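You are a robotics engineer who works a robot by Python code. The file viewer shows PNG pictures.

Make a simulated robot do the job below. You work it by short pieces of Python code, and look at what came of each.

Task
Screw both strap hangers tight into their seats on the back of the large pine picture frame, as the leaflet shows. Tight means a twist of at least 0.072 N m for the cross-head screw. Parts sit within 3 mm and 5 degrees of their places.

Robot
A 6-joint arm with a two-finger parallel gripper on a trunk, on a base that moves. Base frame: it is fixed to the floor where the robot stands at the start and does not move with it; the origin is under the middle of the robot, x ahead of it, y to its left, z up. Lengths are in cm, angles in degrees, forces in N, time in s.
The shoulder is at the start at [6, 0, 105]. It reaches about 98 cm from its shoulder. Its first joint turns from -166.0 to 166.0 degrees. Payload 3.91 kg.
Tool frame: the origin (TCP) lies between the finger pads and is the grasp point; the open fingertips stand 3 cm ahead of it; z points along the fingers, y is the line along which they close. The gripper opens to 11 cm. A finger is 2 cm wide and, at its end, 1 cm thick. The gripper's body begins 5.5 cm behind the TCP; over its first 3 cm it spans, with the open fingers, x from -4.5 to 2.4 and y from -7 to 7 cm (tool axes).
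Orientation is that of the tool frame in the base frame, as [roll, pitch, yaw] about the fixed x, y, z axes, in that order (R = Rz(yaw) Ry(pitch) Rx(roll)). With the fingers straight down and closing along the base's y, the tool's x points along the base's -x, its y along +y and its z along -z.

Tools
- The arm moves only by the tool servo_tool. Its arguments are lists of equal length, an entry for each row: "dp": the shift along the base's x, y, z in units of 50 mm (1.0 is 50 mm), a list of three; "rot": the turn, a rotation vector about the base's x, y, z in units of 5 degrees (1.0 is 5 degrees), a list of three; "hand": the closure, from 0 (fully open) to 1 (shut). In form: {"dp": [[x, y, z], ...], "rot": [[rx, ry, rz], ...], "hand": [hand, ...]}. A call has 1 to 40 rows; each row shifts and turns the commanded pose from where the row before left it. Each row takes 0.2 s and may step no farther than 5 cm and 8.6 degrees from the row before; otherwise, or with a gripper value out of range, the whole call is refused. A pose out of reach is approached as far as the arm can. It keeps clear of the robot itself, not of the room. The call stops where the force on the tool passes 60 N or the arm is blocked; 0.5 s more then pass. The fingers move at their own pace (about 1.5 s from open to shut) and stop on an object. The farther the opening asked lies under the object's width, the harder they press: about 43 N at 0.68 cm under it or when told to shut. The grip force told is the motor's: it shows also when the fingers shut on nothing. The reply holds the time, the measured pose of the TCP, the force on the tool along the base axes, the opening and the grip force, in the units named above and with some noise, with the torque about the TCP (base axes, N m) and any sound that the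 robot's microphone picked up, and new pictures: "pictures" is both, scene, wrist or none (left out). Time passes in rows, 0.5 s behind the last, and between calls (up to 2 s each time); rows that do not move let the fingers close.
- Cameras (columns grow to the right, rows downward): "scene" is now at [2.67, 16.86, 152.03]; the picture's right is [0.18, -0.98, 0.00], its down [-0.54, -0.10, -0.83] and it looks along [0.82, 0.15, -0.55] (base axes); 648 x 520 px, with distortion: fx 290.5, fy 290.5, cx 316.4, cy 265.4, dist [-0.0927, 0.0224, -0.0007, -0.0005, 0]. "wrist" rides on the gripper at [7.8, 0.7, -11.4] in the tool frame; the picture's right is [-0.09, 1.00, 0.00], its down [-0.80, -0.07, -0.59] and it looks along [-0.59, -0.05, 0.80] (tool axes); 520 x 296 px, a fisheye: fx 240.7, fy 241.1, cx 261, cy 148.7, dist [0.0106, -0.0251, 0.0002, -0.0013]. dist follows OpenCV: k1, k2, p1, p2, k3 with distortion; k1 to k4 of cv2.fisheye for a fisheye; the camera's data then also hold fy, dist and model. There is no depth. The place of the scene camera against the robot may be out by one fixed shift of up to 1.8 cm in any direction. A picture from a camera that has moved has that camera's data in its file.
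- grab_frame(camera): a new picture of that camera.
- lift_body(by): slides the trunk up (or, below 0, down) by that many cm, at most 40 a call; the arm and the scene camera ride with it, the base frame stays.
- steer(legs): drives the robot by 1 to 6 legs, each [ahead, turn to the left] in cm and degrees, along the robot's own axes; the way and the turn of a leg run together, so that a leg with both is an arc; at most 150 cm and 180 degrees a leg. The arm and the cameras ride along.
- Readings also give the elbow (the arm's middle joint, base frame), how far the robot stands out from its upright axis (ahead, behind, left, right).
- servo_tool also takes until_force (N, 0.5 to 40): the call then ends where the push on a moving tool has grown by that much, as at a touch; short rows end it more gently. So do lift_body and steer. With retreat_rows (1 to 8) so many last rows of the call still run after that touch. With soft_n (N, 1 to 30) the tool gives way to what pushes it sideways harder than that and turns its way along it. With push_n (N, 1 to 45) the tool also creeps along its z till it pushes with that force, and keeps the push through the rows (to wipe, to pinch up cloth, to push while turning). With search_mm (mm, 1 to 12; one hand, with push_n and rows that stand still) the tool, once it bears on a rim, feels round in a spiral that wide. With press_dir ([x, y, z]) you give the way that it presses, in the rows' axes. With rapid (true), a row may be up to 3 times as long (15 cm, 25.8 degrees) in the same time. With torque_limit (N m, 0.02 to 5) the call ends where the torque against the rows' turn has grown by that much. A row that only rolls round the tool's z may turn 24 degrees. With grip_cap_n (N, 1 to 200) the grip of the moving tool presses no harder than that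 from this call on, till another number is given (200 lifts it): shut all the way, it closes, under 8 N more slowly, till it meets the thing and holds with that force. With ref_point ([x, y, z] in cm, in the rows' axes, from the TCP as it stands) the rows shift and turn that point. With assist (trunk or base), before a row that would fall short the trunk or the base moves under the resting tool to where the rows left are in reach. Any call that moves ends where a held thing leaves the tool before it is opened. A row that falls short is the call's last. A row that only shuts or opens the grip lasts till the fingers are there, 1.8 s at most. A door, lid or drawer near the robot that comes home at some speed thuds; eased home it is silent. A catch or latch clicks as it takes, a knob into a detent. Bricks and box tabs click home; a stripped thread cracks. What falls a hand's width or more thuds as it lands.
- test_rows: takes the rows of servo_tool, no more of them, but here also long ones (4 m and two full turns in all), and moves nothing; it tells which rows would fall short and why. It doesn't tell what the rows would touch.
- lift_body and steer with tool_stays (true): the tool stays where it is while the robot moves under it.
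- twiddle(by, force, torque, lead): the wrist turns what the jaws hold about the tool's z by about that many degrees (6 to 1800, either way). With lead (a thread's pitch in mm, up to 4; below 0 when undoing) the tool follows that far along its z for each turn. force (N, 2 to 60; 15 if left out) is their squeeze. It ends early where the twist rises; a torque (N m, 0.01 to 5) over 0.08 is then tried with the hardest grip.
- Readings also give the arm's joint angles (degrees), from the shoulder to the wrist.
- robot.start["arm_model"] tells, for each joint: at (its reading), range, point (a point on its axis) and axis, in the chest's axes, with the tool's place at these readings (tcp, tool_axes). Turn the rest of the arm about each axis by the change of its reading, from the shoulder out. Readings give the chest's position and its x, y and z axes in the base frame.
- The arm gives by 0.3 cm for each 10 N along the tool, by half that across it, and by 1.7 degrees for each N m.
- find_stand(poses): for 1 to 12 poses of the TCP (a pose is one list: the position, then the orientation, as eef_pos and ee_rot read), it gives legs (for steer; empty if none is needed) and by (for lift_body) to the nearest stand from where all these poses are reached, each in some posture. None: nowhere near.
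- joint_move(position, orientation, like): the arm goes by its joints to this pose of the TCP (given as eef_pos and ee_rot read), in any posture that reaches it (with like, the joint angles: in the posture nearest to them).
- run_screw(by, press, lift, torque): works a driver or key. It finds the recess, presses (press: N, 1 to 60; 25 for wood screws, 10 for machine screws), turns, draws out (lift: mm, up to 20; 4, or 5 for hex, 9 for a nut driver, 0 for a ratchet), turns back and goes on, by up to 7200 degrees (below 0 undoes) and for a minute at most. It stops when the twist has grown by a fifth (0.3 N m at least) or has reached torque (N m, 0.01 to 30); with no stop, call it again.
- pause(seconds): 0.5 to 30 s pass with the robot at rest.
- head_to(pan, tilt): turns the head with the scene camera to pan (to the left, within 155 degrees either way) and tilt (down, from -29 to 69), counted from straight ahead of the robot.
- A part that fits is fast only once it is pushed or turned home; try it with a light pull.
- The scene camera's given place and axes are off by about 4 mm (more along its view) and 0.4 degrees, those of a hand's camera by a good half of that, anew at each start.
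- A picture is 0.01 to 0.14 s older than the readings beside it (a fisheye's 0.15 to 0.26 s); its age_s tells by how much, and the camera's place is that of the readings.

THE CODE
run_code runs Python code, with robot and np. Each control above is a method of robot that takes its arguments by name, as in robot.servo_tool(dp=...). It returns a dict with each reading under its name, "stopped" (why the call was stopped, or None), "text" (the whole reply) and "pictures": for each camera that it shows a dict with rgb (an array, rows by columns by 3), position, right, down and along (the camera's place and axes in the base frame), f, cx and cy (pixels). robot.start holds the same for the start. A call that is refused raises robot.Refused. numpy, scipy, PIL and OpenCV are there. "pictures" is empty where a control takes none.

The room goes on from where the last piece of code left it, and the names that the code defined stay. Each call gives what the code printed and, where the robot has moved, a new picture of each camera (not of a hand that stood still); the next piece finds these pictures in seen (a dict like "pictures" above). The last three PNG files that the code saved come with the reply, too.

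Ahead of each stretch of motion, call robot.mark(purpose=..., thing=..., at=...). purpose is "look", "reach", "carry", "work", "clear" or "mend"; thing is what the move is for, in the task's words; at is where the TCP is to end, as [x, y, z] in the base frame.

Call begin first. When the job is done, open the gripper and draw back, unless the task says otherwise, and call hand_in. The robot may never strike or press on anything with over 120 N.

Request:
begin()

```text
The code runs in /workdir/runs/start0.
clock: 0.0
eef_pos: [31.06, -25.89, 106.98]
ee_rot: [-179.9, 0.0, 179.9]
ft_force: [-0.4, 0.3, 0.7]
ft_torque: [-0.02, -0.05, -0.01]
grip_width: 10.99
grip_force: 0.1
joint angles: [45.9, -0.9, 0.0, 124.9, 0.0, 56.0, -45.9]
elbow: [8.29, -2.36, 144.98]
trunk travel left (down, up): [-47.5, 13.5]
robot x, y, heading: [-0.3, 0.39, 0.0]
stands out: [36.8, 26.0, 26.3, 32.8]
chest position: [-0.09, -0.09, 104.95]
chest axes: [[1.0, 0.0001, 0.0], [-0.0001, 1.0, 0.0], [0.0, 0.0, 1.0]]
head pan, tilt: [10.2, 33.5]
at 0 s; pictures: scene, wrist
```

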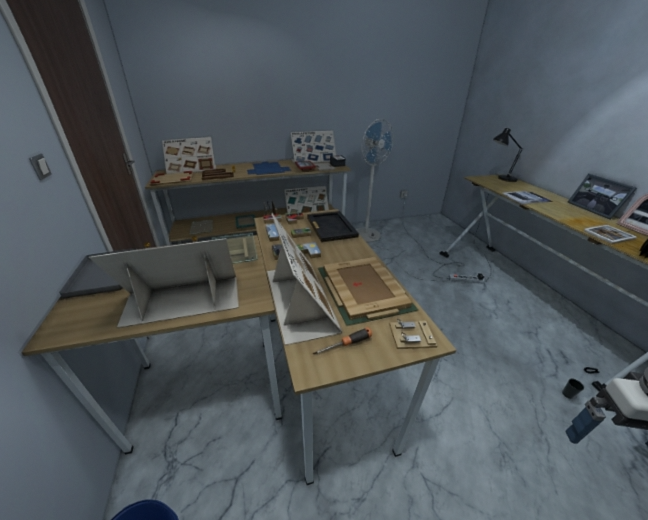

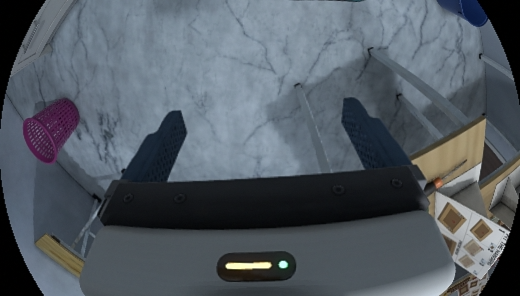

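```python
import numpy as np, cv2
from PIL import Image
s=robot.start
print({k:v for k,v in s.items() if k not in('pictures','text')})
for k,p in s['pictures'].items():
    print(k,{a:b for a,b in p.items() if a!='rgb'})
im=s['pictures']['scene']['rgb']
Image.fromarray(im[190:400,240:480]).resize((1200,1050),Image.LANCZOS).save('a.png')
print([m for m in dir(robot) if not m.startswith('_')])
```

```text
{'stopped': None, 'clock': 0.0, 'eef_pos': [31.06, -25.89, 106.98], 'ee_rot': [-179.9, 0.0, 179.9], 'ft_force': [-0.4, 0.3, 0.7], 'ft_torque': [-0.02, -0.05, -0.01], 'grip_width': 10.99, 'grip_force': 0.1, 'joint angles': [45.9, -0.9, 0.0, 124.9, 0.0, 56.0, -45.9], 'elbow': [8.29, -2.36, 144.98], 'trunk travel left (down, up)': [-47.5, 13.5], 'robot x, y, heading': [-0.3, 0.39, 0.0], 'stands out': [36.8, 26.0, 26.3, 32.8], 'chest position': [-0.09, -0.09, 104.95], 'chest axes': [[1.0, 0.0001, 0.0], [-0.0001, 1.0, 0.0], [0.0, 0.0, 1.0]], 'head pan, tilt': [10.2, 33.5], 'arm_model': {'at': [45.92, -0.93, 0.0, 124.9, 0.0, 56.03, -45.92], 'range': [[-164.0, 164.0], [-84.0, 118.0], [0.0, 0.0], [2.0, 147.0], [-164.0, 164.0], [-115.0, 115.0], [-172.0, 172.0]], 'point': [[6.0, 0.0, -15.98], [6.0, 0.0, 0.02], [5.86, 0.14, 12.01], [8.17, -2.25, 40.07], [16.47, -10.82, 36.59], [30.99, -25.81, 22.53], [30.99, -25.81, 15.53]], 'axis': [[0.0, 0.0, -1.0], [0.7184, 0.6957, 0.0], [0.0, 0.0, 0.0], [0.7184, 0.6957, 0.0], [0.5769, -0.5958, -0.5588], [0.7183, 0.6957, 0.0], [0.0, 0.0, -1.0]], 'slides': [False, False, False, False, False, False, False], 'tcp': [30.99, -25.81, 2.03], 'tool_axes': [[-1.0, -0.0001, 0.0], [-0.0001, 1.0, 0.0], [0.0, 0.0, -1.0]]}}
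scene {'position': array([  2.67,  16.86, 152.03]), 'right': array([ 0.1776, -0.9841,  0.    ]), 'down': array([-0.5439, -0.0982, -0.8334]), 'along': array([ 0.8202,  0.148 , -0.5527]), 'f': 290.5, 'cx': 316.4, 'cy': 265.4, 'fy': 290.5, 'dist': array([-0.0927,  0.0224, -0.0007, -0.0005,  0.    ]), 'model': 'radial', 'age_s': 0.098}
wrist {'position': array([ 23.15, -25.18, 118.54]), 'right': array([8.840e-02, 9.961e-01, 6.000e-04]), 'down': array([ 0.8009, -0.0714,  0.5945]), 'along': array([ 0.5922, -0.0521, -0.8041]), 'f': 240.7, 'cx': 261.0, 'cy': 148.7, 'fy': 241.1, 'dist': array([ 0.0106, -0.0251,  0.0002, -0.0013]), 'model': 'fisheye', 'age_s': 0.191}
['Refused', 'start']
at 0 s; pictures: a.png
```

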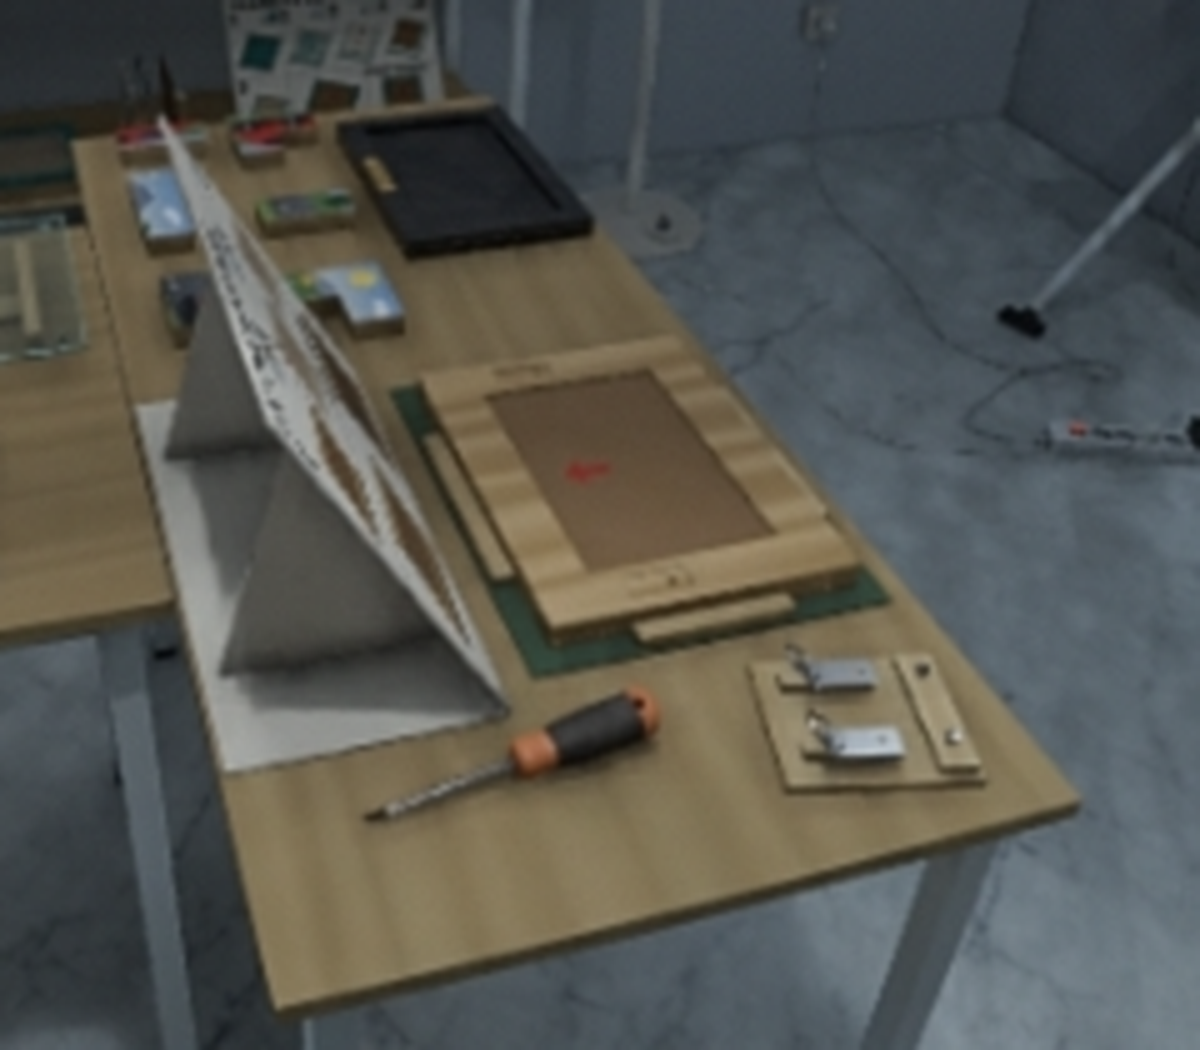

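```python
def Kof(p): return np.array([[p['f'],0,p['cx']],[0,p.get('fy',p['f']),p['cy']],[0,0,1.]])
def ray(p,uv):
    uv=np.array(uv,float).reshape(-1,1,2)
    if p.get('model')=='fisheye':
        n=cv2.fisheye.undistortPoints(uv,Kof(p),np.array(p['dist'],float).reshape(4,1))
    else:
        n=cv2.undistortPointsIter(uv,Kof(p),np.array(p['dist'],float),None,None,(3,100,1e-9))
    n=n.reshape(-1,2)
    d=n[:,:1]*p['right']+n[:,1:]*p['down']+p['along']
    return d/np.linalg.norm(d,axis=1,keepdims=True)
def onz(p,uv,z):
    d=ray(p,uv); t=(z-p['position'][2])/d[:,2]
    r=p['position']+d*t[:,None]
    return r[0] if len(r)==1 else r
def proj(p,X):
    X=np.array(X,float).reshape(-1,3)-p['position']
    c=np.stack([X@p['right'],X@p['down'],X@p['along']],1)
    if p.get('model')=='fisheye':
        r=np.hypot(c[:,0],c[:,1]); th=np.arctan2(r,c[:,2]); k=p['dist']
        td=th*(1+k[0]*th**2+k[1]*th**4+k[2]*th**6+k[3]*th**8)
        s=td/np.maximum(r,1e-9)
        return np.stack([p['f']*c[:,0]*s+p['cx'],p['fy']*c[:,1]*s+p['cy']],1)
    uv,_=cv2.projectPoints(c,np.zeros(3),np.zeros(3),Kof(p),np.array(p['dist'],float))
    return uv.reshape(-1,2)
def crop(p,x0,y0,x1,y1,sc=5,name='a.png',gain=1.0):
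    im=p['rgb'] if isinstance(p,dict) else p
    c=np.clip(im[y0:y1,x0:x1].astype(float)*gain,0,255).astype(np.uint8)
    Image.fromarray(c).resize(((x1-x0)*sc,(y1-y0)*sc),Image.BICUBIC).save(name)
p0=s['pictures']['scene']
np.set_printoptions(precision=2,suppress=True)
print('leg feet',onz(p0,[(310,483),(397,454),(279,417),(128,451)],0))
for z in (70,75,80):
    print(z,onz(p0,[(295.5,392),(456,351),(255,218),(338,209)],z))
    print(' frame',onz(p0,[(350,316),(412,303),(375,257),(324,265)],z+2))
```

```text
leg feet [[ 51.28  28.54   0.  ]
 [ 70.8  -10.99   0.  ]
 [ 79.45  51.13   0.  ]
 [ 46.36 120.28   0.  ]]
70 [[ 52.95  32.54  70.  ]
 [ 78.28 -20.74  70.  ]
 [174.59  90.5   70.  ]
 [200.11  36.54  70.  ]]
 frame [[ 88.1   18.75  72.  ]
 [100.36  -6.44  72.  ]
 [134.7    9.52  72.  ]
 [122.46  34.62  72.  ]]
75 [[ 49.89  31.59  75.  ]
 [ 73.67 -18.44  75.  ]
 [164.11  86.01  75.  ]
 [188.08  35.35  75.  ]]
 frame [[ 82.76  18.63  77.  ]
 [ 94.26  -4.99  77.  ]
 [126.45   9.98  77.  ]
 [114.98  33.51  77.  ]]
80 [[ 46.82  30.63  80.  ]
 [ 69.06 -16.15  80.  ]
 [153.63  81.52  80.  ]
 [176.04  34.15  80.  ]]
 frame [[ 77.42  18.51  82.  ]
 [ 88.16  -3.53  82.  ]
 [118.2   10.44  82.  ]
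 [107.49  32.4   82.  ]]
at 0 s; pictures: none, as the robot has not moved
```

```python
print('cup, ring, strip L,R, other table feet',onz(p0,[(571,394),(591,370),(450,277),(484,279),(445,255),(490,249),(372,236),(600,385)],0))
print('other table',onz(p0,[(466,178),(647,262)],73))
print('driver',onz(p0,[(313,353),(370,331)],73)); print('parts',onz(p0,[(397,347),(437,346),(426,321),(390,322)],73))
pw=s['pictures']['wrist']
print('bin',onz(pw,[(68,120),(45,150)],0))
crop(p0,420,220,648,520,4,'a.png',1.5)
```

```text
cup, ring, strip L,R, other table feet [[ 118.66 -116.32    0.  ]
 [ 139.04 -139.23   -0.  ]
 [ 231.01  -65.52    0.  ]
 [ 233.22  -96.63    0.  ]
 [ 270.42  -68.22    0.  ]
 [ 292.57 -120.2     0.  ]
 [ 298.15    6.72    0.  ]
 [ 127.79 -138.3     0.  ]]
other table [[ 294.08  -75.99   73.  ]
 [ 155.38 -141.     73.  ]]
driver [[66.64 29.57 73.  ]
 [80.3  10.74 73.  ]]
parts [[ 74.16   1.13  73.  ]
 [ 76.84 -13.01  73.  ]
 [ 89.14 -10.65  73.  ]
 [ 86.31   3.27  73.  ]]
bin [[  72.7  -168.46    0.  ]
 [  95.09 -220.9     0.  ]]
at 0 s; pictures: a.png
```

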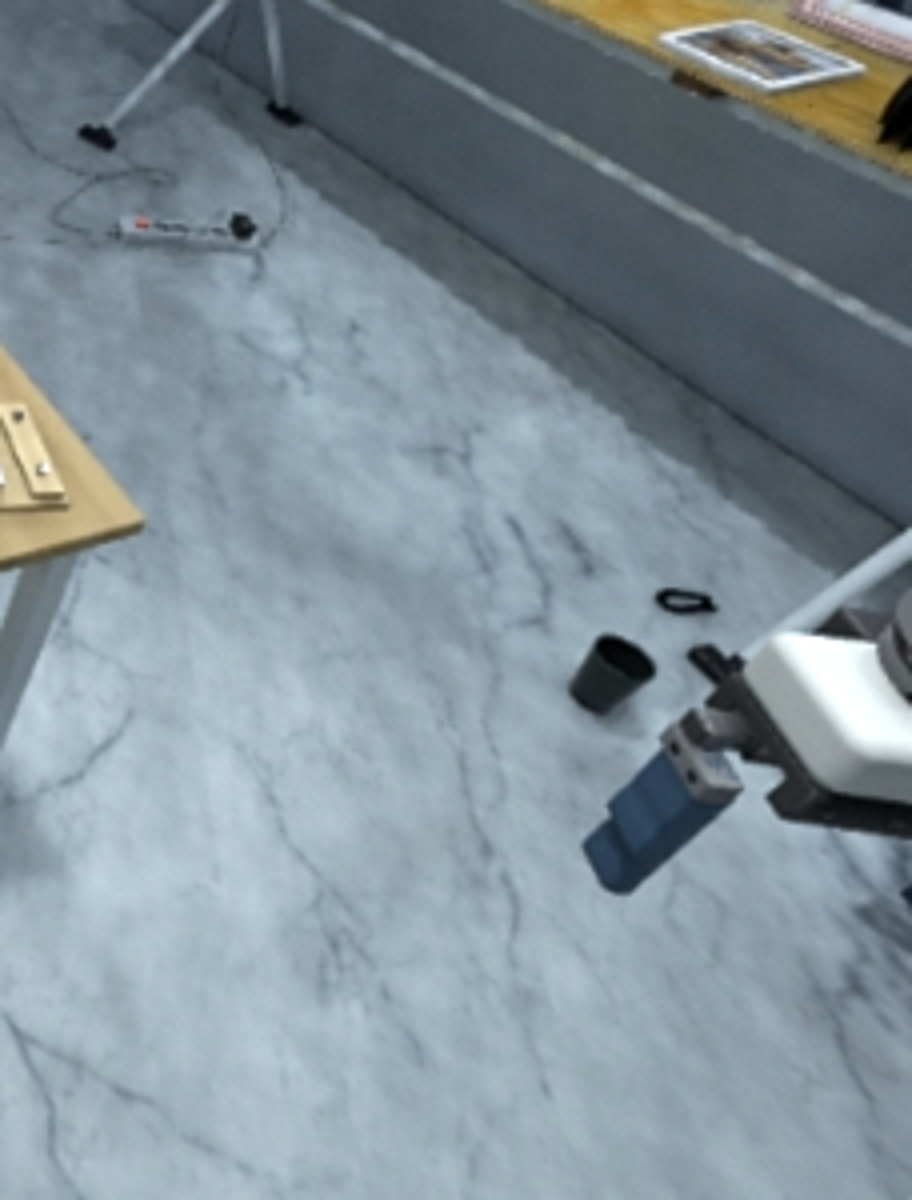

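```python
from scipy.optimize import least_squares
O=np.array([76.3,-19.8]); th=np.radians(25.3); U=np.array([np.cos(th),np.sin(th)]); V=np.array([-np.sin(th),np.cos(th)])
def sim(legs,st=(-0.3,0.39,0)):
    x,y,h=st; h=np.radians(h); P=[]
    for d,t in legs:
        n=100
        for i in range(n):
            h+=np.radians(t)/n/2; x+=d/n*np.cos(h); y+=d/n*np.sin(h); h+=np.radians(t)/n/2; P.append((x,y,np.degrees(h)))
    return np.array(P)
tgt=O+32*U-37*V
def mk(q): return [[15,q[0]],[q[1],0],[62,115.3-q[0]],[10,0]]
r=least_squares(lambda q: sim(mk(q))[-1,:2]-tgt,[-45,100]); legs=mk(r.x); print(legs,tgt)
P=sim(legs); uu=(P[:,:2]-O)@U; vv=(P[:,:2]-O)@V
d=np.hypot(np.maximum(-uu,0),np.maximum(-vv,0)); print('table clearance',d.min(),d[:280].min(),'cup',np.hypot(P[:,0]-118.7,P[:,1]+116.3).min())
```

```text
[[15, np.float64(-42.470448439547035)], [np.float64(103.56546648309862), 0], [62, np.float64(157.77044843954704)], [10, 0]] [121.04 -39.58]
table clearance 31.52277344765055 31.52277344765055 cup 37.14983057621743
at 0 s; pictures: none, as the robot has not moved
```

```python
from scipy.optimize import minimize
def mk(q): return [[q[0],q[1]],[q[2],0],[q[3],q[4]],[q[5],115.3-q[1]-q[4]]]
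def ev(q):
    P=sim(mk(q)); uu=(P[:,:2]-O)@U; vv=(P[:,:2]-O)@V
    d=np.hypot(np.maximum(-uu,0),np.maximum(-vv,0))
    return P,d,np.hypot(P[:,0]-118.7,P[:,1]+116.3)
def res(q):
    P,d,c=ev(q)
    return np.r_[10*(P[-1,:2]-tgt),max(0,40-d[:330].min())*2,max(0,48-c.min()),0.05*(q[0]-15),0.05*(q[5]-25),0.02*(q[1]+55),0.02*(q[3]-50)]
r=least_squares(res,[15,-52,60,50,80,25]); legs=[[round(float(a),1),round(float(b),1)] for a,b in mk(r.x)]; print(legs)
P,d,c=ev(r.x); print(P[-1],d.min(),d[:330].min(),c.min()); print(P[::40])
```

```text
[[14.1, -50.1], [69.1, 0.0], [66.1, 89.8], [26.6, 75.6]]
[121.04 -39.58 115.3 ] 36.99997864092905 39.995962994781394 47.99513345135762
[[ -0.16   0.39  -0.5 ]
 [  5.35  -0.63 -20.52]
 [ 10.18  -3.48 -40.55]
 [ 21.37 -16.5  -50.06]
 [ 39.1  -37.68 -50.06]
 [ 56.83 -58.83 -49.16]
 [ 79.08 -72.31 -13.24]
 [105.01 -70.17  22.68]
 [119.45 -59.57  55.61]
 [122.92 -49.65  85.83]]
at 0 s; pictures: none, as the robot has not moved
```

```python
def show(r):
    print({k:r[k] for k in ('stopped','clock','eef_pos','ee_rot','ft_force','ft_torque','grip_width','grip_force','joint angles','robot x, y, heading') if k in r})
robot.mark(purpose="reach",thing="the table with the pine picture frame",at=[131.0,0.0,107.0])
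r=robot.steer(legs=legs); print(r['text'])
```

```text
clock: 14.8
eef_pos: [129.91, 1.58, 107.01]
ee_rot: [-179.9, -0.1, -62.0]
ft_force: [0.4, 0.0, 0.2]
ft_torque: [0.01, -0.01, -0.03]
grip_width: 10.99
grip_force: 0.0
joint angles: [45.8, -1.1, 0.0, 125.1, 0.0, 55.9, -45.8]
elbow: [119.84, -29.81, 145.2]
trunk travel left (down, up): [-47.5, 13.5]
robot x, y, heading: [121.45, -38.38, 118.1]
stands out: [36.8, 26.0, 26.3, 32.7]
chest position: [121.59, -37.86, 104.97]
chest axes: [[-0.4688, 0.8833, -0.0002], [-0.8833, -0.4688, -0.0001], [-0.0001, 0.0001, 1.0]]
head pan, tilt: [10.2, 33.5]
cut short: leg 3
at 15 s; pictures: scene, wrist
```

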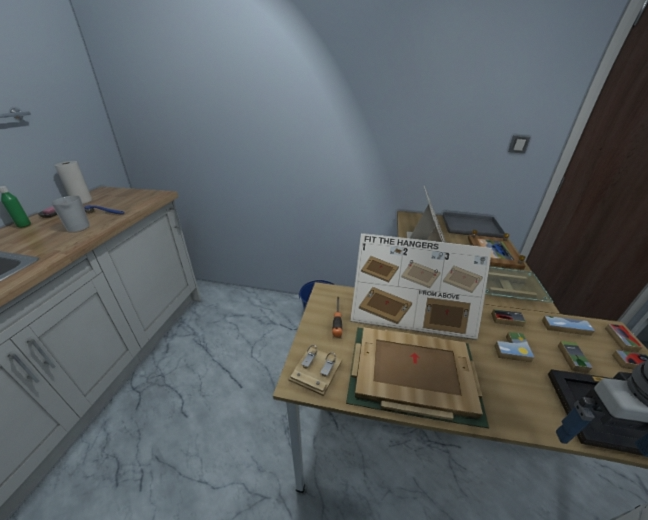

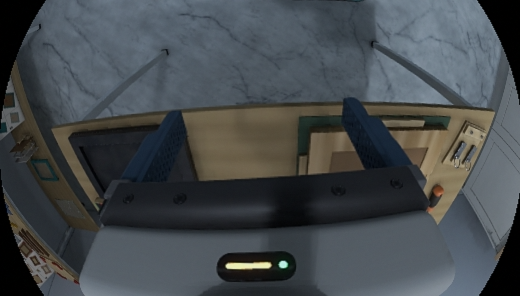

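```python
print(r['stopped'])
def grab(cam,n=6):
    ps=[robot.grab_frame(camera=cam) for i in range(n)]
    ps=[q['pictures'][cam] for q in ps]
    p=dict(ps[-1]); p['rgb']=np.mean([q['rgb'].astype(float) for q in ps],0).round().astype(np.uint8)
    for k in ('position','right','down','along'): p[k]=np.mean([q[k] for q in ps],0)
    return p
p1=grab('scene')
print({a:b for a,b in p1.items() if a!='rgb'})
crop(p1,345,225,495,345,8,'a.png',1.2)
crop(p1,275,285,495,435,6,'b.png',1.3)
```

```text
None
{'position': array([105.52, -43.38, 152.03]), 'right': array([0.79, 0.62, 0.  ]), 'down': array([ 0.34, -0.43, -0.83]), 'along': array([-0.52,  0.66, -0.55]), 'f': 290.5, 'cx': 316.4, 'cy': 265.4, 'fy': 290.5, 'dist': array([-0.09,  0.02, -0.  , -0.  ,  0.  ]), 'model': 'radial', 'age_s': 0.101}
at 15 s; pictures: a.png, b.png
```

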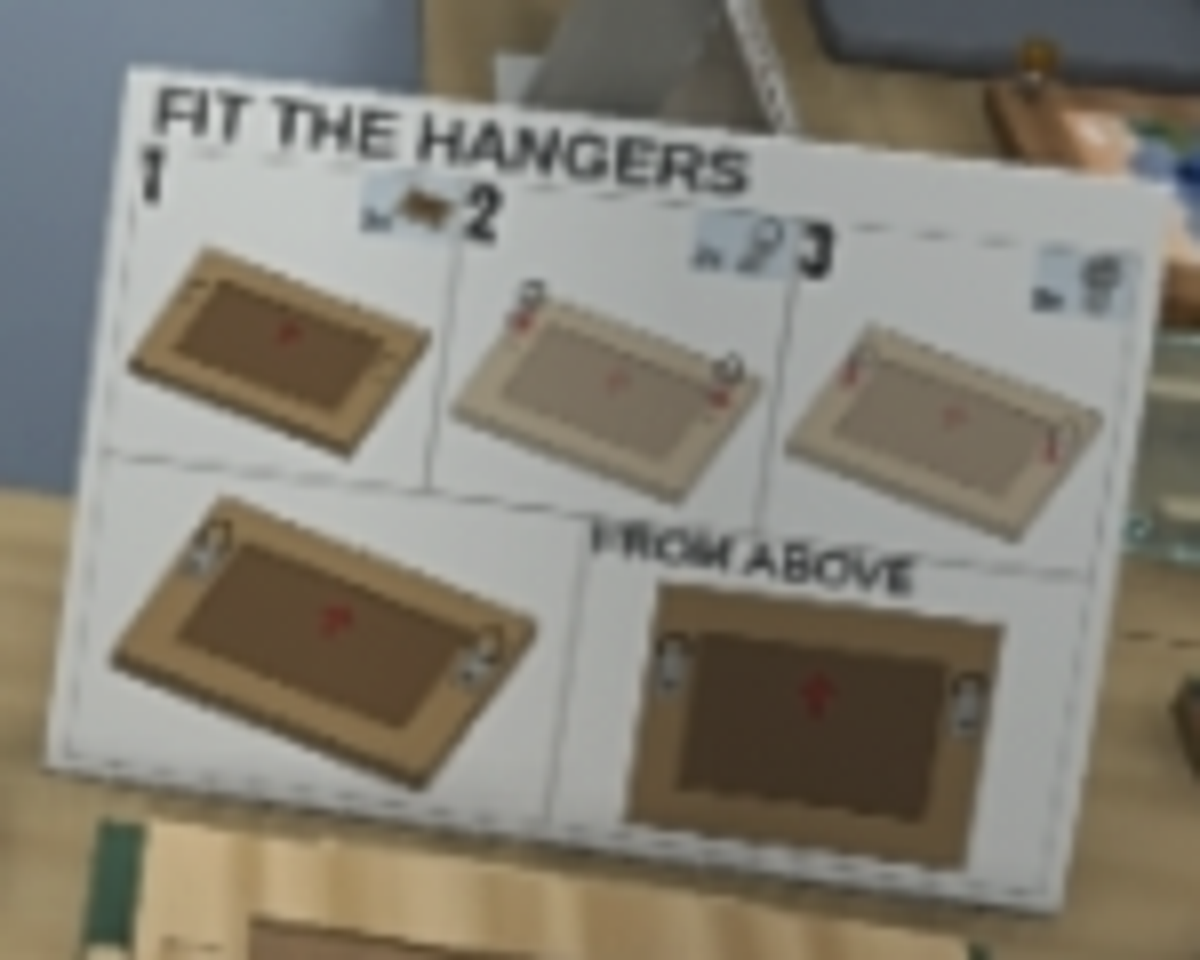

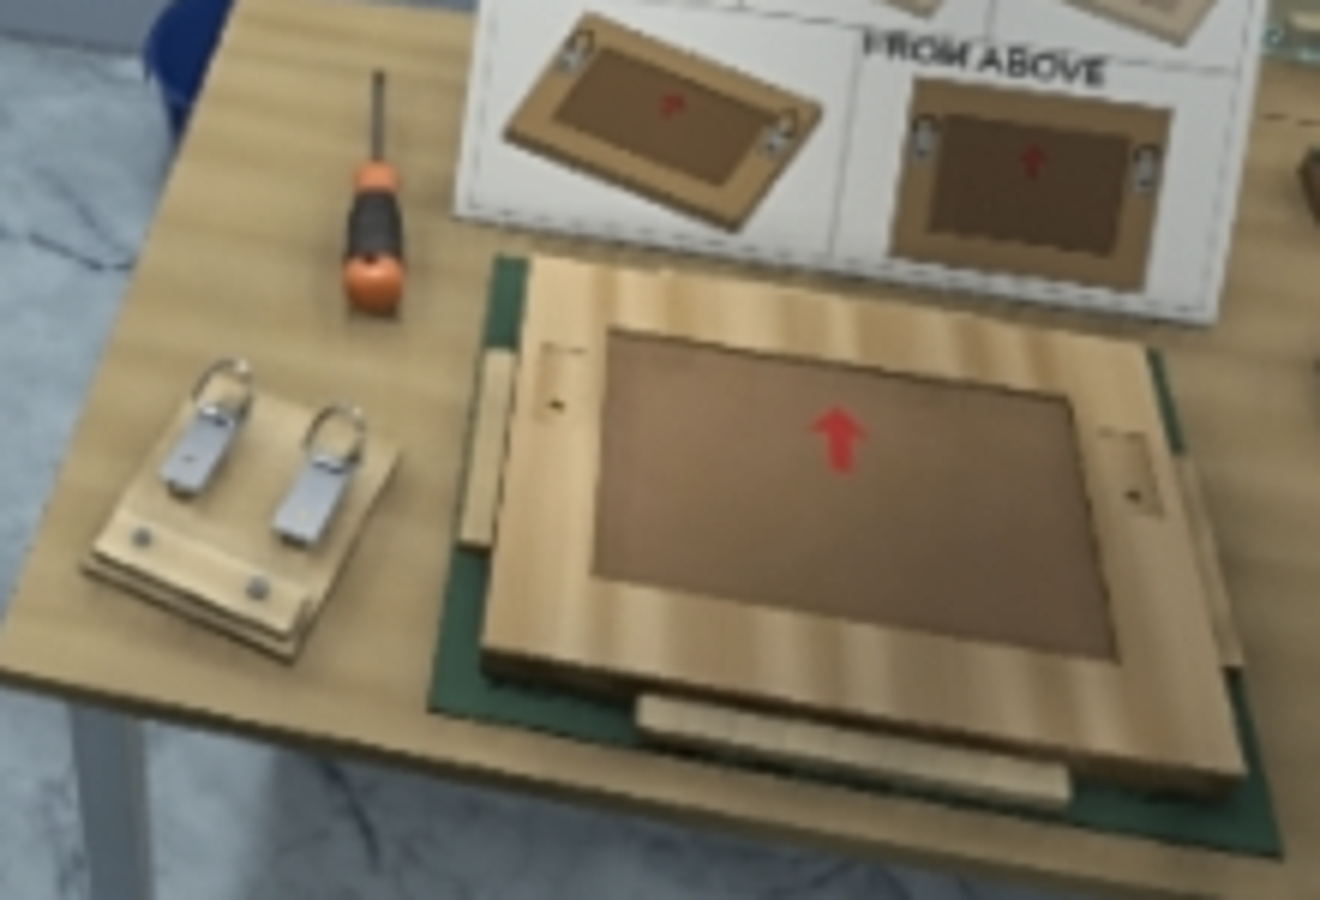

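```python
def tri(obs):
    A=np.zeros((3,3)); b=np.zeros(3); L=[]
    for p,uv in obs:
        d=ray(p,uv)[0]; M=np.eye(3)-np.outer(d,d); A+=M; b+=M@p['position']; L.append((M,p['position']))
    X=np.linalg.solve(A,b)
    return X,[round(float(np.linalg.norm(M@(X-c))),2) for M,c in L]
def c0(x,y): return (240+(x+.5)/5-.5,190+(y+.5)/5-.5)
def c1(x,y): return (275+(x+.5)/6-.5,285+(y+.5)/6-.5)
pairs={'tablecorner':((1080,800),(-8,665)),'frameFL':((862,563),(482,648)),'frameBL':((550,628),(530,256)),'frameFR':((672,337),(1245,772)),'frameBR':((420,377),(1147,346)),
'holeL':((673,580),(556,404)),'tip':((365,818),(379,69)),'screwA':((953,737),(141,538)),'screwB':((922,669),(258,588)),'matFL':((889,601),(428,709)),'boardFL':((985,780),(83,565))}
for k,(a,b) in pairs.items():
    X,e=tri([(p0,c0(*a)),(p1,c1(*b))]); print(k,X,e,'uv',(X[:2]-O)@U,(X[:2]-O)@V)
print(r['robot x, y, heading'])
```

```text
tablecorner [ 68.99 -15.75  80.73] [0.06, 0.06] uv -4.878124223666498 6.785280704514227
frameFL [86.6  -3.11 83.63] [0.02, 0.02] uv 16.444364113879587 10.692027759446743
frameBL [76.05 18.59 83.58] [0.06, 0.06] uv 16.179788746700016 34.81953382369224
frameFR [115.26  10.97  83.65] [0.1, 0.1] uv 48.36796491699212 11.168781651134209
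frameBR [105.09  32.26  83.65] [0.07, 0.07] uv 48.27866171772134 34.75651105999693
holeL [82.33 10.46 83.73] [0.01, 0.01] uv 18.384675829699987 24.77497307505996
tip [59.4  28.27 81.84] [0.02, 0.02] uv 5.263845588094886 50.6822987350223
screwA [70.95 -7.62 83.  ] [0.01, 0.01] uv 0.36870607666267213 13.300380676749551
screwB [76.85 -6.36 83.04] [0.03, 0.03] uv 6.240562591377425 11.914036354899366
matFL [85.66 -5.5  81.09] [0.09, 0.09] uv 14.572514730724288 8.931641346491995
boardFL [69.04 -9.67 81.49] [0.03, 0.03] uv -2.2362665304821236 12.259128748468335
[121.45, -38.38, 118.1]
at 15 s; pictures: none, as the robot has not moved
```

```python
crop(p1,285,335,345,400,16,'a.png',1.3)
crop(p0,385,312,445,355,16,'b.png',1.3)
crop(p1,320,290,385,365,14,'c.png',1.3)
```

```text
at 15 s; pictures: a.png, b.png, c.png
```

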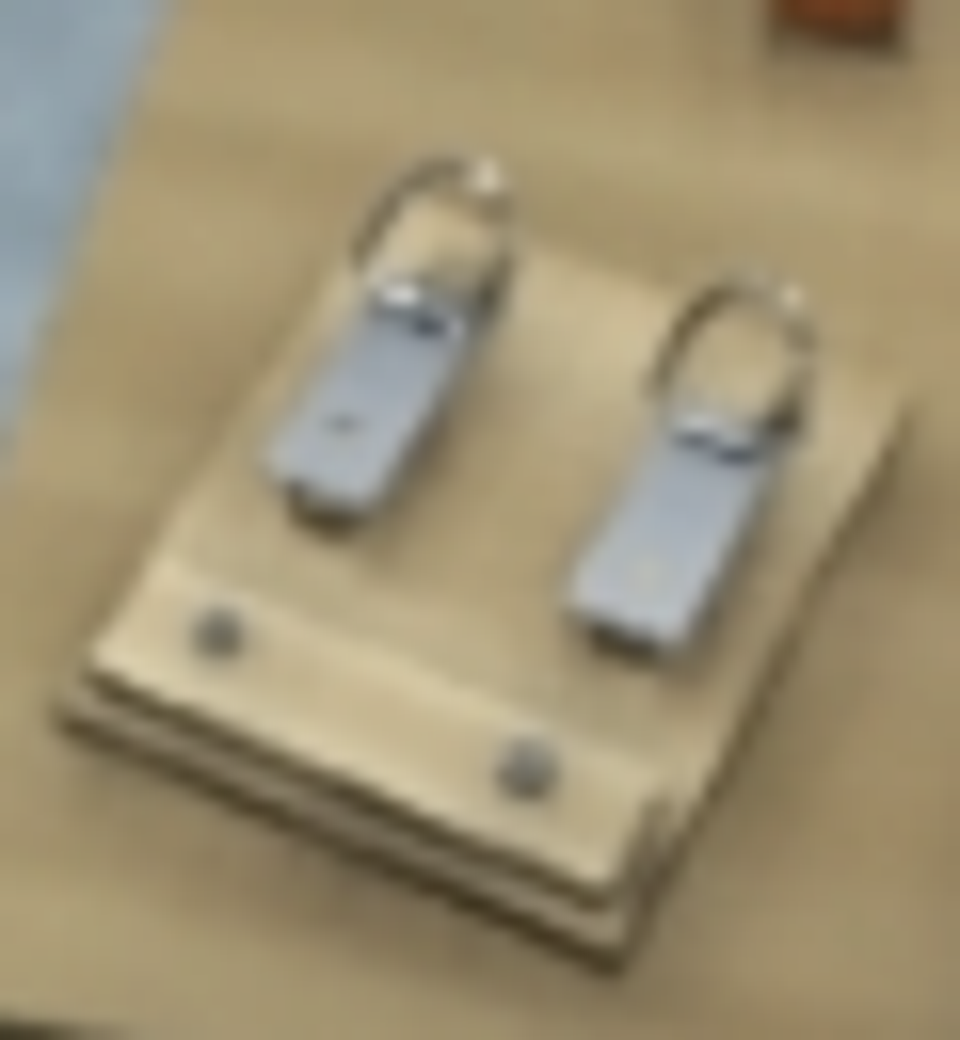

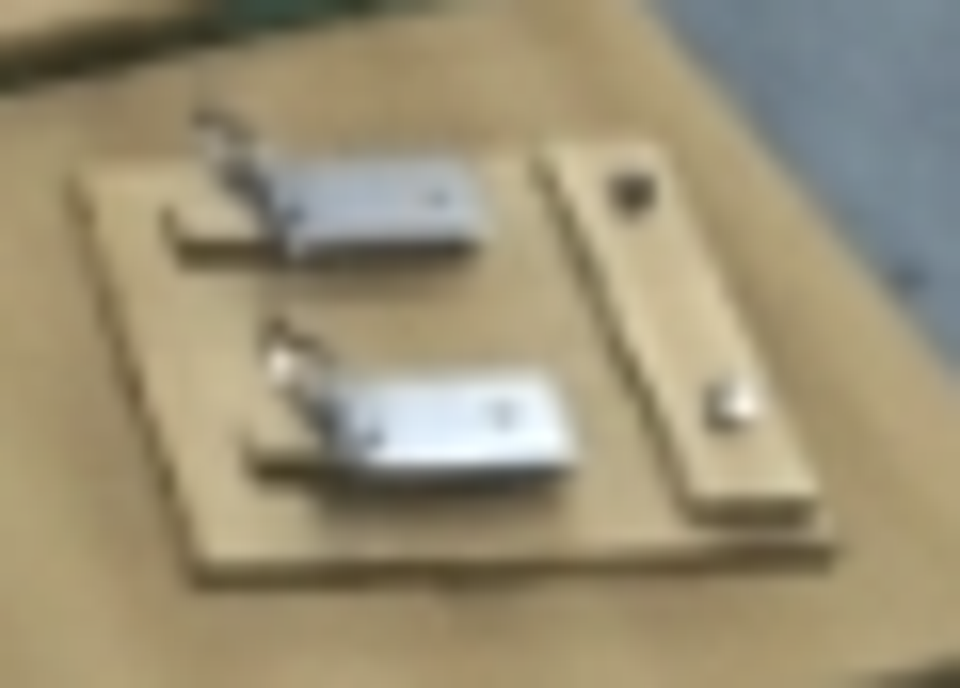

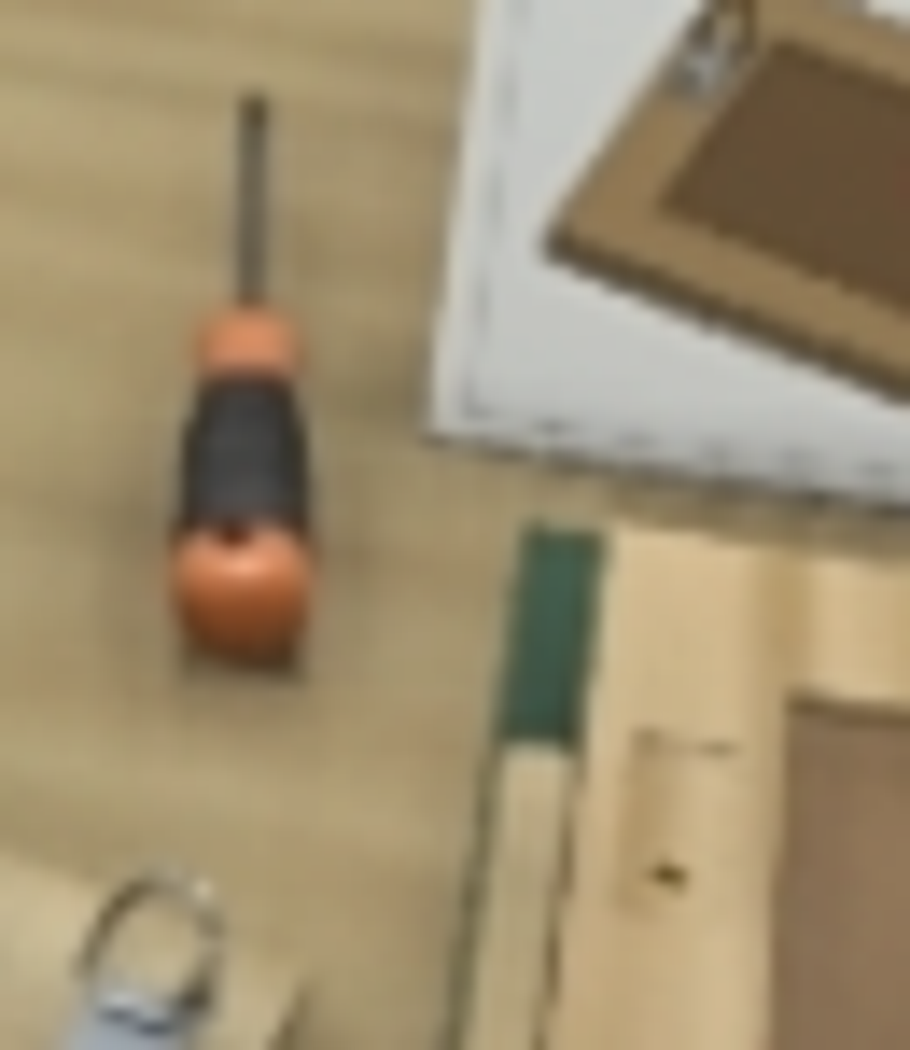

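```python
def cc(x0,y0,sc): return lambda x,y:(x0+(x+.5)/sc-.5,y0+(y+.5)/sc-.5)
A1=cc(285,335,16); A0=cc(385,312,16)
pairs={'hA_FL':((578,462),(262,468)),'hA_FR':((548,372),(372,510)),'hA_hole':((503,412),(343,423)),'hA_ringtop':((275,335),(470,165)),
'hB_FL':((490,232),(567,600)),'hB_FR':((466,156),(682,645)),'hB_hole':((437,196),(645,560)),'hB_ringtop':((207,122),(770,285)),
'sA':((735,403),(218,633)),'sB':((632,190),(528,768)),'stripFL':((818,493),(88,660)),'stripFR':((660,143),(607,893))}
T={}
for k,(a,b) in pairs.items():
    X,e=tri([(p0,A0(*a)),(p1,A1(*b))]); T[k]=X; print(k,X,e)
C1=cc(320,290,14)
print('driver',onz(p1,[C1(254,97),C1(248,310),C1(243,590)],82.2))
print('seatL',onz(p1,[C1(640,735),C1(742,745),C1(612,905),C1(668,874)],83.6))
print('holeR',onz(p1,c1(1133,494),83.5))
print('leaflet bottom',onz(p1,[c1(455,217),c1(1218,324)],80.8))
X,e=tri([(p0,c0(270,420)),(p1,(360,234))]); print('leaf top L',X,e)
X,e=tri([(p0,c0(162,118)),(p1,(491,248))]); print('leaf top R',X,e)
```

```text
hA_FL [69.17 -4.41 82.87] [0.04, 0.04]
hA_FR [71.37 -4.   83.03] [0.06, 0.06]
hA_hole [69.88 -2.96 83.26] [0.02, 0.02]
hA_ringtop [69.09  1.83 85.37] [0.06, 0.06]
hB_FL [75.23 -3.27 82.95] [0.01, 0.01]
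hB_FR [77.38 -2.9  83.05] [0.07, 0.07]
hB_hole [75.89 -2.08 83.27] [0.14, 0.14]
hB_ringtop [75.04  2.93 85.31] [0.02, 0.02]
sA [70.98 -7.66 83.13] [0.02, 0.02]
sB [76.83 -6.37 83.05] [0.03, 0.03]
stripFL [69.32 -9.18 82.59] [0.0, 0.0]
stripFR [79.07 -7.25 82.49] [0.08, 0.08]
driver [[59.74 27.73 82.2 ]
 [64.4  20.76 82.2 ]
 [69.76 12.85 82.2 ]]
seatL [[79.85 13.52 83.6 ]
 [81.78 14.63 83.6 ]
 [81.78  9.09 83.6 ]
 [82.3  10.53 83.6 ]]
holeR [107.21  22.51  83.5 ]
leaflet bottom [[ 69.8   21.07  80.8 ]
 [107.91  39.54  80.8 ]]
leaf top L [ 63.56  33.85 107.4 ] [0.27, 0.27]
leaf top R [101.32  51.89 107.37] [0.13, 0.13]
at 15 s; pictures: none, as the robot has not moved
```

```python
from scipy.spatial.transform import Rotation as Rot, Slerp
def Rof(e): return Rot.from_euler('xyz',e,degrees=True)
def down(yaw): return Rof([180,0,yaw])
def hand_of(w): return float(np.clip(1-w/11.0,0,1))
ST={'r':r,'hand':0.0,'cmd':None}
def pose(r=None):
    r=r or ST['r']; return np.array(r['eef_pos'],float),Rof(r['ee_rot'])
def rows_for(wps,start=None,h0=None,vmax=3.5,wmax=6.5,nmin=2):
    """wps: list of (pos,Rot,hand); one eased profile over the rounded polyline"""
    p,R=start or ST['cmd'] or pose(); h=ST['hand'] if h0 is None else h0
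    Ps=[p]+[np.array(w[0],float) for w in wps]; Rs=[R]+[w[1] for w in wps]; Hs=[h]+[w[2] for w in wps]
    L=[max(np.linalg.norm(Ps[i+1]-Ps[i])/vmax,np.degrees((Rs[i+1]*Rs[i].inv()).magnitude())/wmax,1e-3) for i in range(len(wps))]
    S=np.r_[0,np.cumsum(L)]; n=max(nmin,int(np.ceil(S[-1]+2)))
    if S[-1]<1.0: n=max(nmin,2)
    w=np.minimum(np.minimum(np.arange(n)+1,n-np.arange(n))/3.0,1.0)
    while (w/w.sum()*S[-1]).max()>1.0:
        n+=1; w=np.minimum(np.minimum(np.arange(n)+1,n-np.arange(n))/3.0,1.0)
    t=np.clip(np.r_[0,np.cumsum(w)]/w.sum()*S[-1],0,S[-1])
    PP=np.stack([np.interp(t,S,np.array(Ps)[:,k]) for k in range(3)],1); RR=Slerp(S,Rot.concatenate(Rs))(t); HH=np.interp(t,S,Hs)
    dp=(np.diff(PP,axis=0)/5).tolist(); rot=[((RR[i+1]*RR[i].inv()).as_rotvec(degrees=True)/5).tolist() for i in range(n)]
    return dp,rot,[float(x) for x in HH[1:]]
LOG=[]
def go(wps,hold=0,vmax=3.5,wmax=6.5,nmin=2,start=None,quiet=False,**kw):
    dp,rot,hand=rows_for(wps,start=start,vmax=vmax,wmax=wmax,nmin=nmin)
    dp+=[[0,0,0]]*hold; rot+=[[0,0,0]]*hold; hand+=[hand[-1]]*hold
    r=robot.servo_tool(dp=dp,rot=rot,hand=hand,**kw)
    ST['r']=r; ST['hand']=hand[-1]
    ST['cmd']=None if (r['stopped'] or 'push_n' in kw or 'soft_n' in kw) else (np.array(wps[-1][0],float),wps[-1][1])
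    if not quiet: print(r['text'])
    return r
def test(wps,**kw):
    dp,rot,hand=rows_for(wps,**kw); r=robot.test_rows(dp=dp,rot=rot,hand=hand); print(len(dp),r['text'] if 'text' in r else r)
VIEWS={}
def look(name,n=5):
    ps=[robot.grab_frame(camera='wrist') for i in range(n)]
    q=[a['pictures']['wrist'] for a in ps]
    p=dict(q[-1]); p['f32']=np.mean([a['rgb'].astype(np.float32) for a in q],0); p['rgb']=p['f32'].round().astype(np.uint8)
    for k in ('position','right','down','along'): p[k]=np.mean([a[k] for a in q],0)
    p['raw']=ps[-1]; p['spread']=np.std([a['position'] for a in q],0)
    VIEWS[name]=p; return p
test([((92,2,100),down(-70),0.3),((75.9,-0.9,92),down(-78.8),0.6)])
robot.mark(purpose="reach",thing="strap hanger",at=[75.9,-0.9,86.0])
r=go([((92,2,100),down(-70),0.3)])
w=look('way1'); print({k:v for k,v in w['raw'].items() if k!='pictures'}); print(w['spread'])
crop(w,0,0,520,200,3,'a.png',1.2)
```

```text
19 every row is in reach
clock: 18.2
eef_pos: [91.89, 2.14, 99.79]
ee_rot: [-179.9, -0.1, -69.9]
ft_force: [-0.1, 0.3, 0.5]
ft_torque: [-0.01, 0.03, -0.02]
grip_width: 7.7
grip_force: 0.0
joint angles: [-9.9, 15.1, 0.0, 117.4, -0.2, 47.6, 17.9]
elbow: [110.22, -21.67, 142.6]
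joints allow a turn about the tool's z of: [150.0, -190.0]
trunk travel left (down, up): [-47.5, 13.5]
robot x, y, heading: [121.45, -38.38, 118.1]
stands out: [54.4, 26.0, 26.3, 26.3]
chest position: [121.61, -37.87, 104.97]
chest axes: [[-0.469, 0.8832, 0.0], [-0.8832, -0.469, 0.0001], [0.0001, 0.0, 1.0]]
head pan, tilt: [10.2, 33.5]
{'stopped': None, 'text': 'taken', 'taken': ''}
[0. 0. 0.]
at 18 s; pictures: scene, wrist, a.png
```

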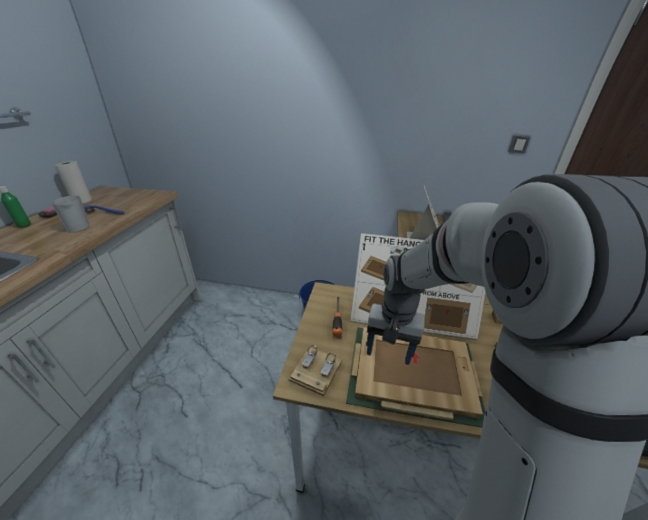

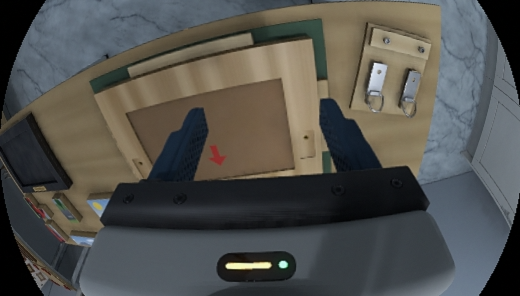

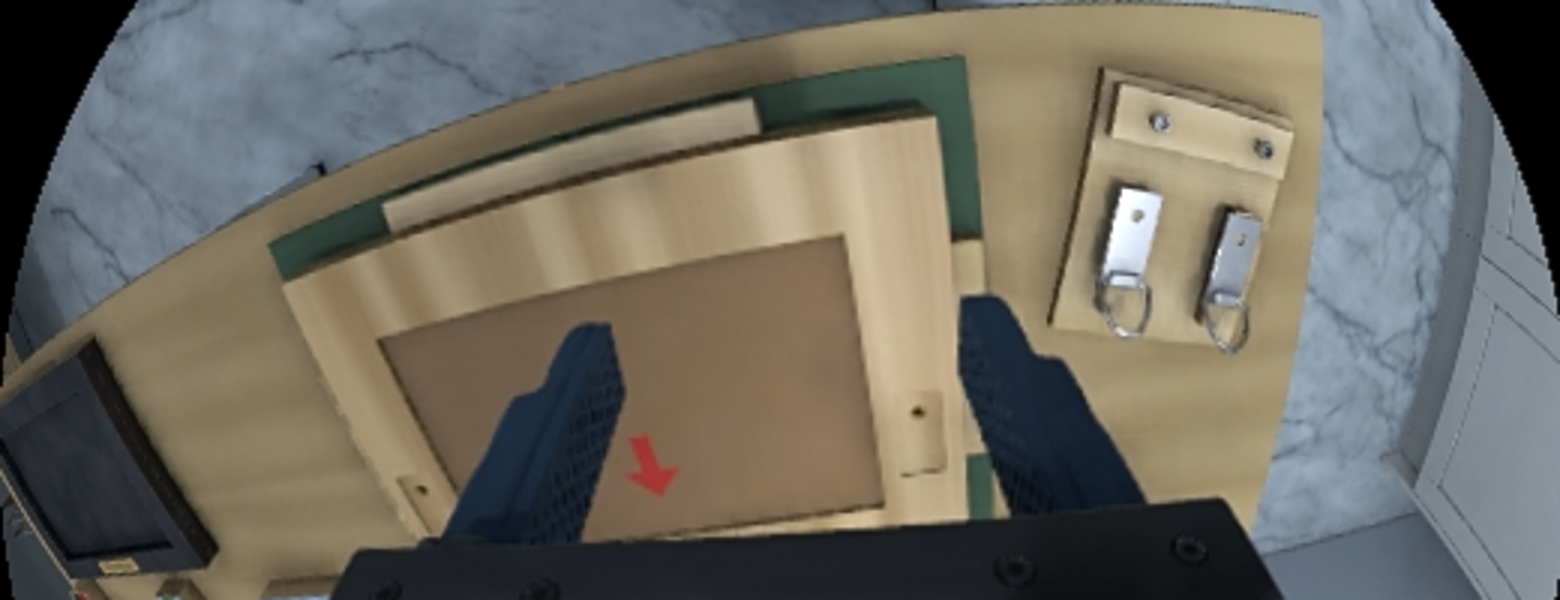

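```python
np.set_printoptions(precision=3,suppress=True)
print(w['position'],w['right'],w['spread'])
r=go([((75.9,-0.9,90.5),down(-78.8),0.6)])
w=look('hovB'); print(w['position'],w['right'],w['spread'])
crop(w,180,0,400,190,6,'a.png',1.0)
```

```text
[ 94.1   -5.55 111.24] [-0.966 -0.26  -0.003] [0. 0. 0.]
clock: 20.4
eef_pos: [75.82, -0.83, 90.39]
ee_rot: [179.8, 0.1, -78.8]
ft_force: [1.2, -0.2, 0.2]
ft_torque: [0.03, 0.02, 0.01]
grip_width: 4.91
grip_force: 0.0
joint angles: [-25.7, 34.4, 0.0, 103.5, 0.1, 41.9, 42.3]
elbow: [98.24, -17.34, 136.0]
joints allow a turn about the tool's z of: [130.0, -210.0]
trunk travel left (down, up): [-47.5, 13.5]
robot x, y, heading: [121.45, -38.38, 118.1]
stands out: [59.9, 26.0, 29.2, 26.3]
chest position: [121.6, -37.86, 104.97]
chest axes: [[-0.469, 0.8832, -0.0002], [-0.8832, -0.469, 0.0], [-0.0001, 0.0001, 1.0]]
head pan, tilt: [10.2, 33.5]
[ 76.66  -8.66 101.85] [-0.994 -0.111  0.003] [0. 0. 0.]
at 20 s; pictures: scene, wrist, a.png
```

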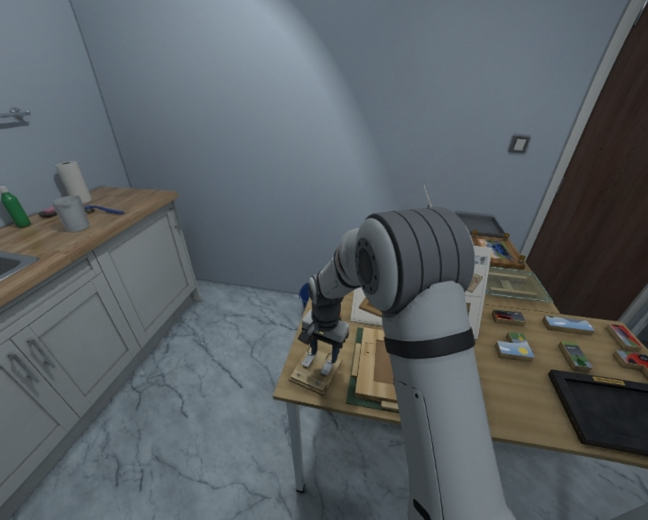

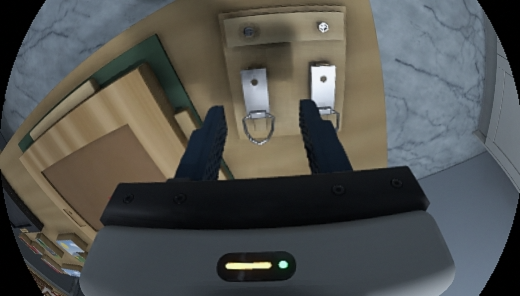

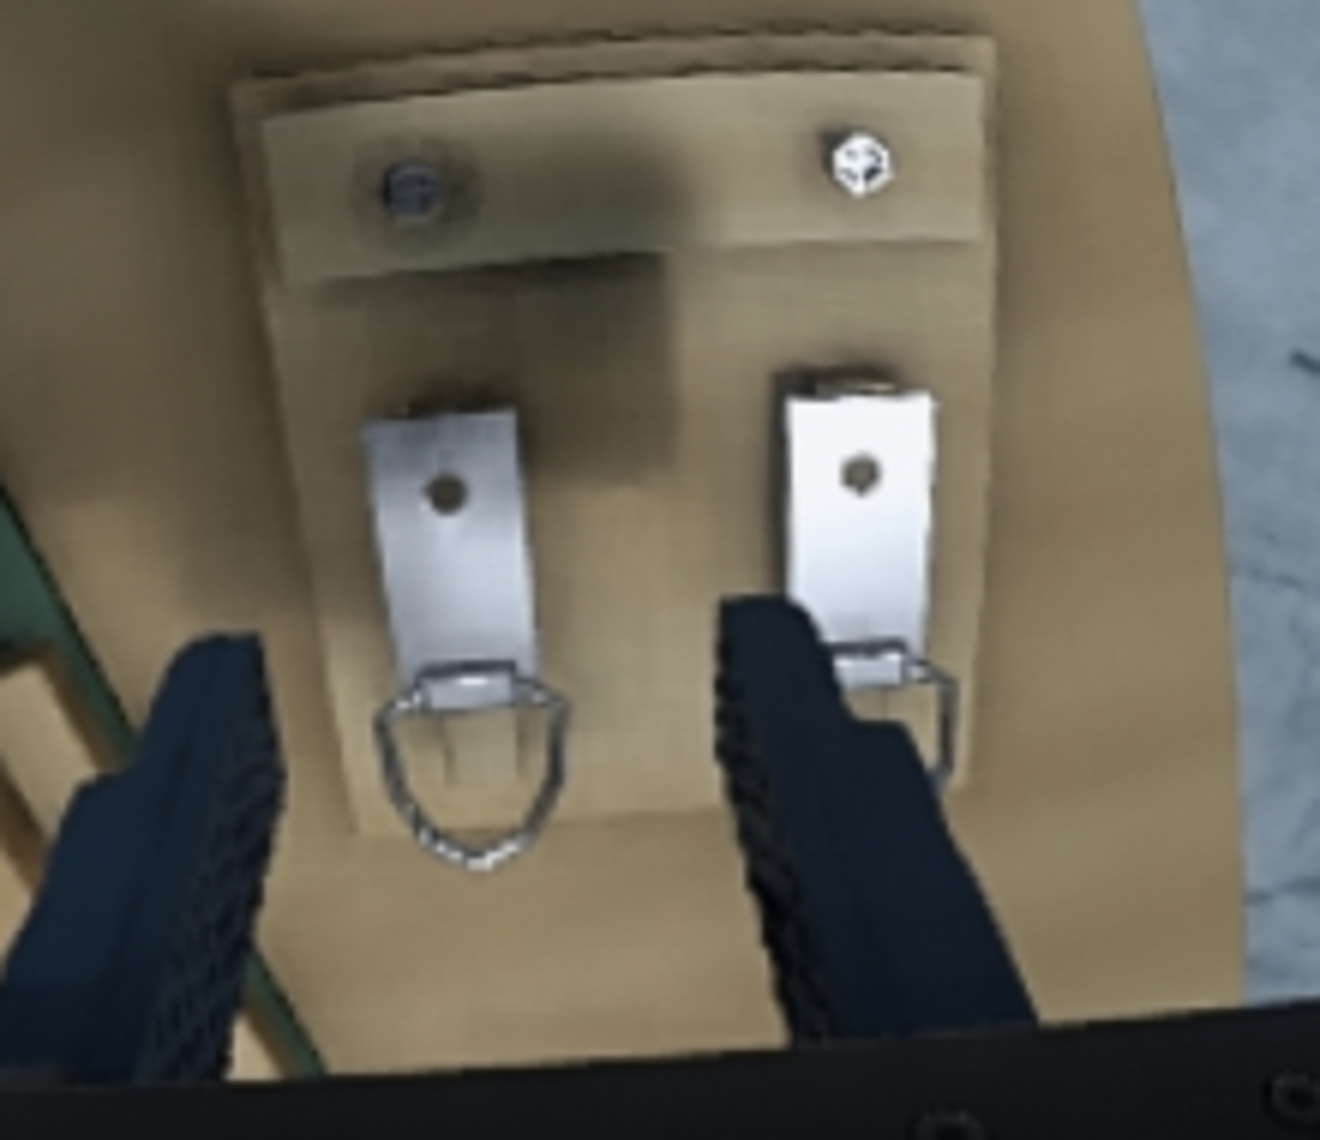

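```python
crop(VIEWS['way1'],345,15,440,125,12,'a.png',1.0)
crop(VIEWS['hovB'],225,55,345,150,12,'b.png',1.0)
crop(VIEWS['way1'],285,115,335,170,16,'c.png',1.0)
```

```text
at 20 s; pictures: a.png, b.png, c.png
```

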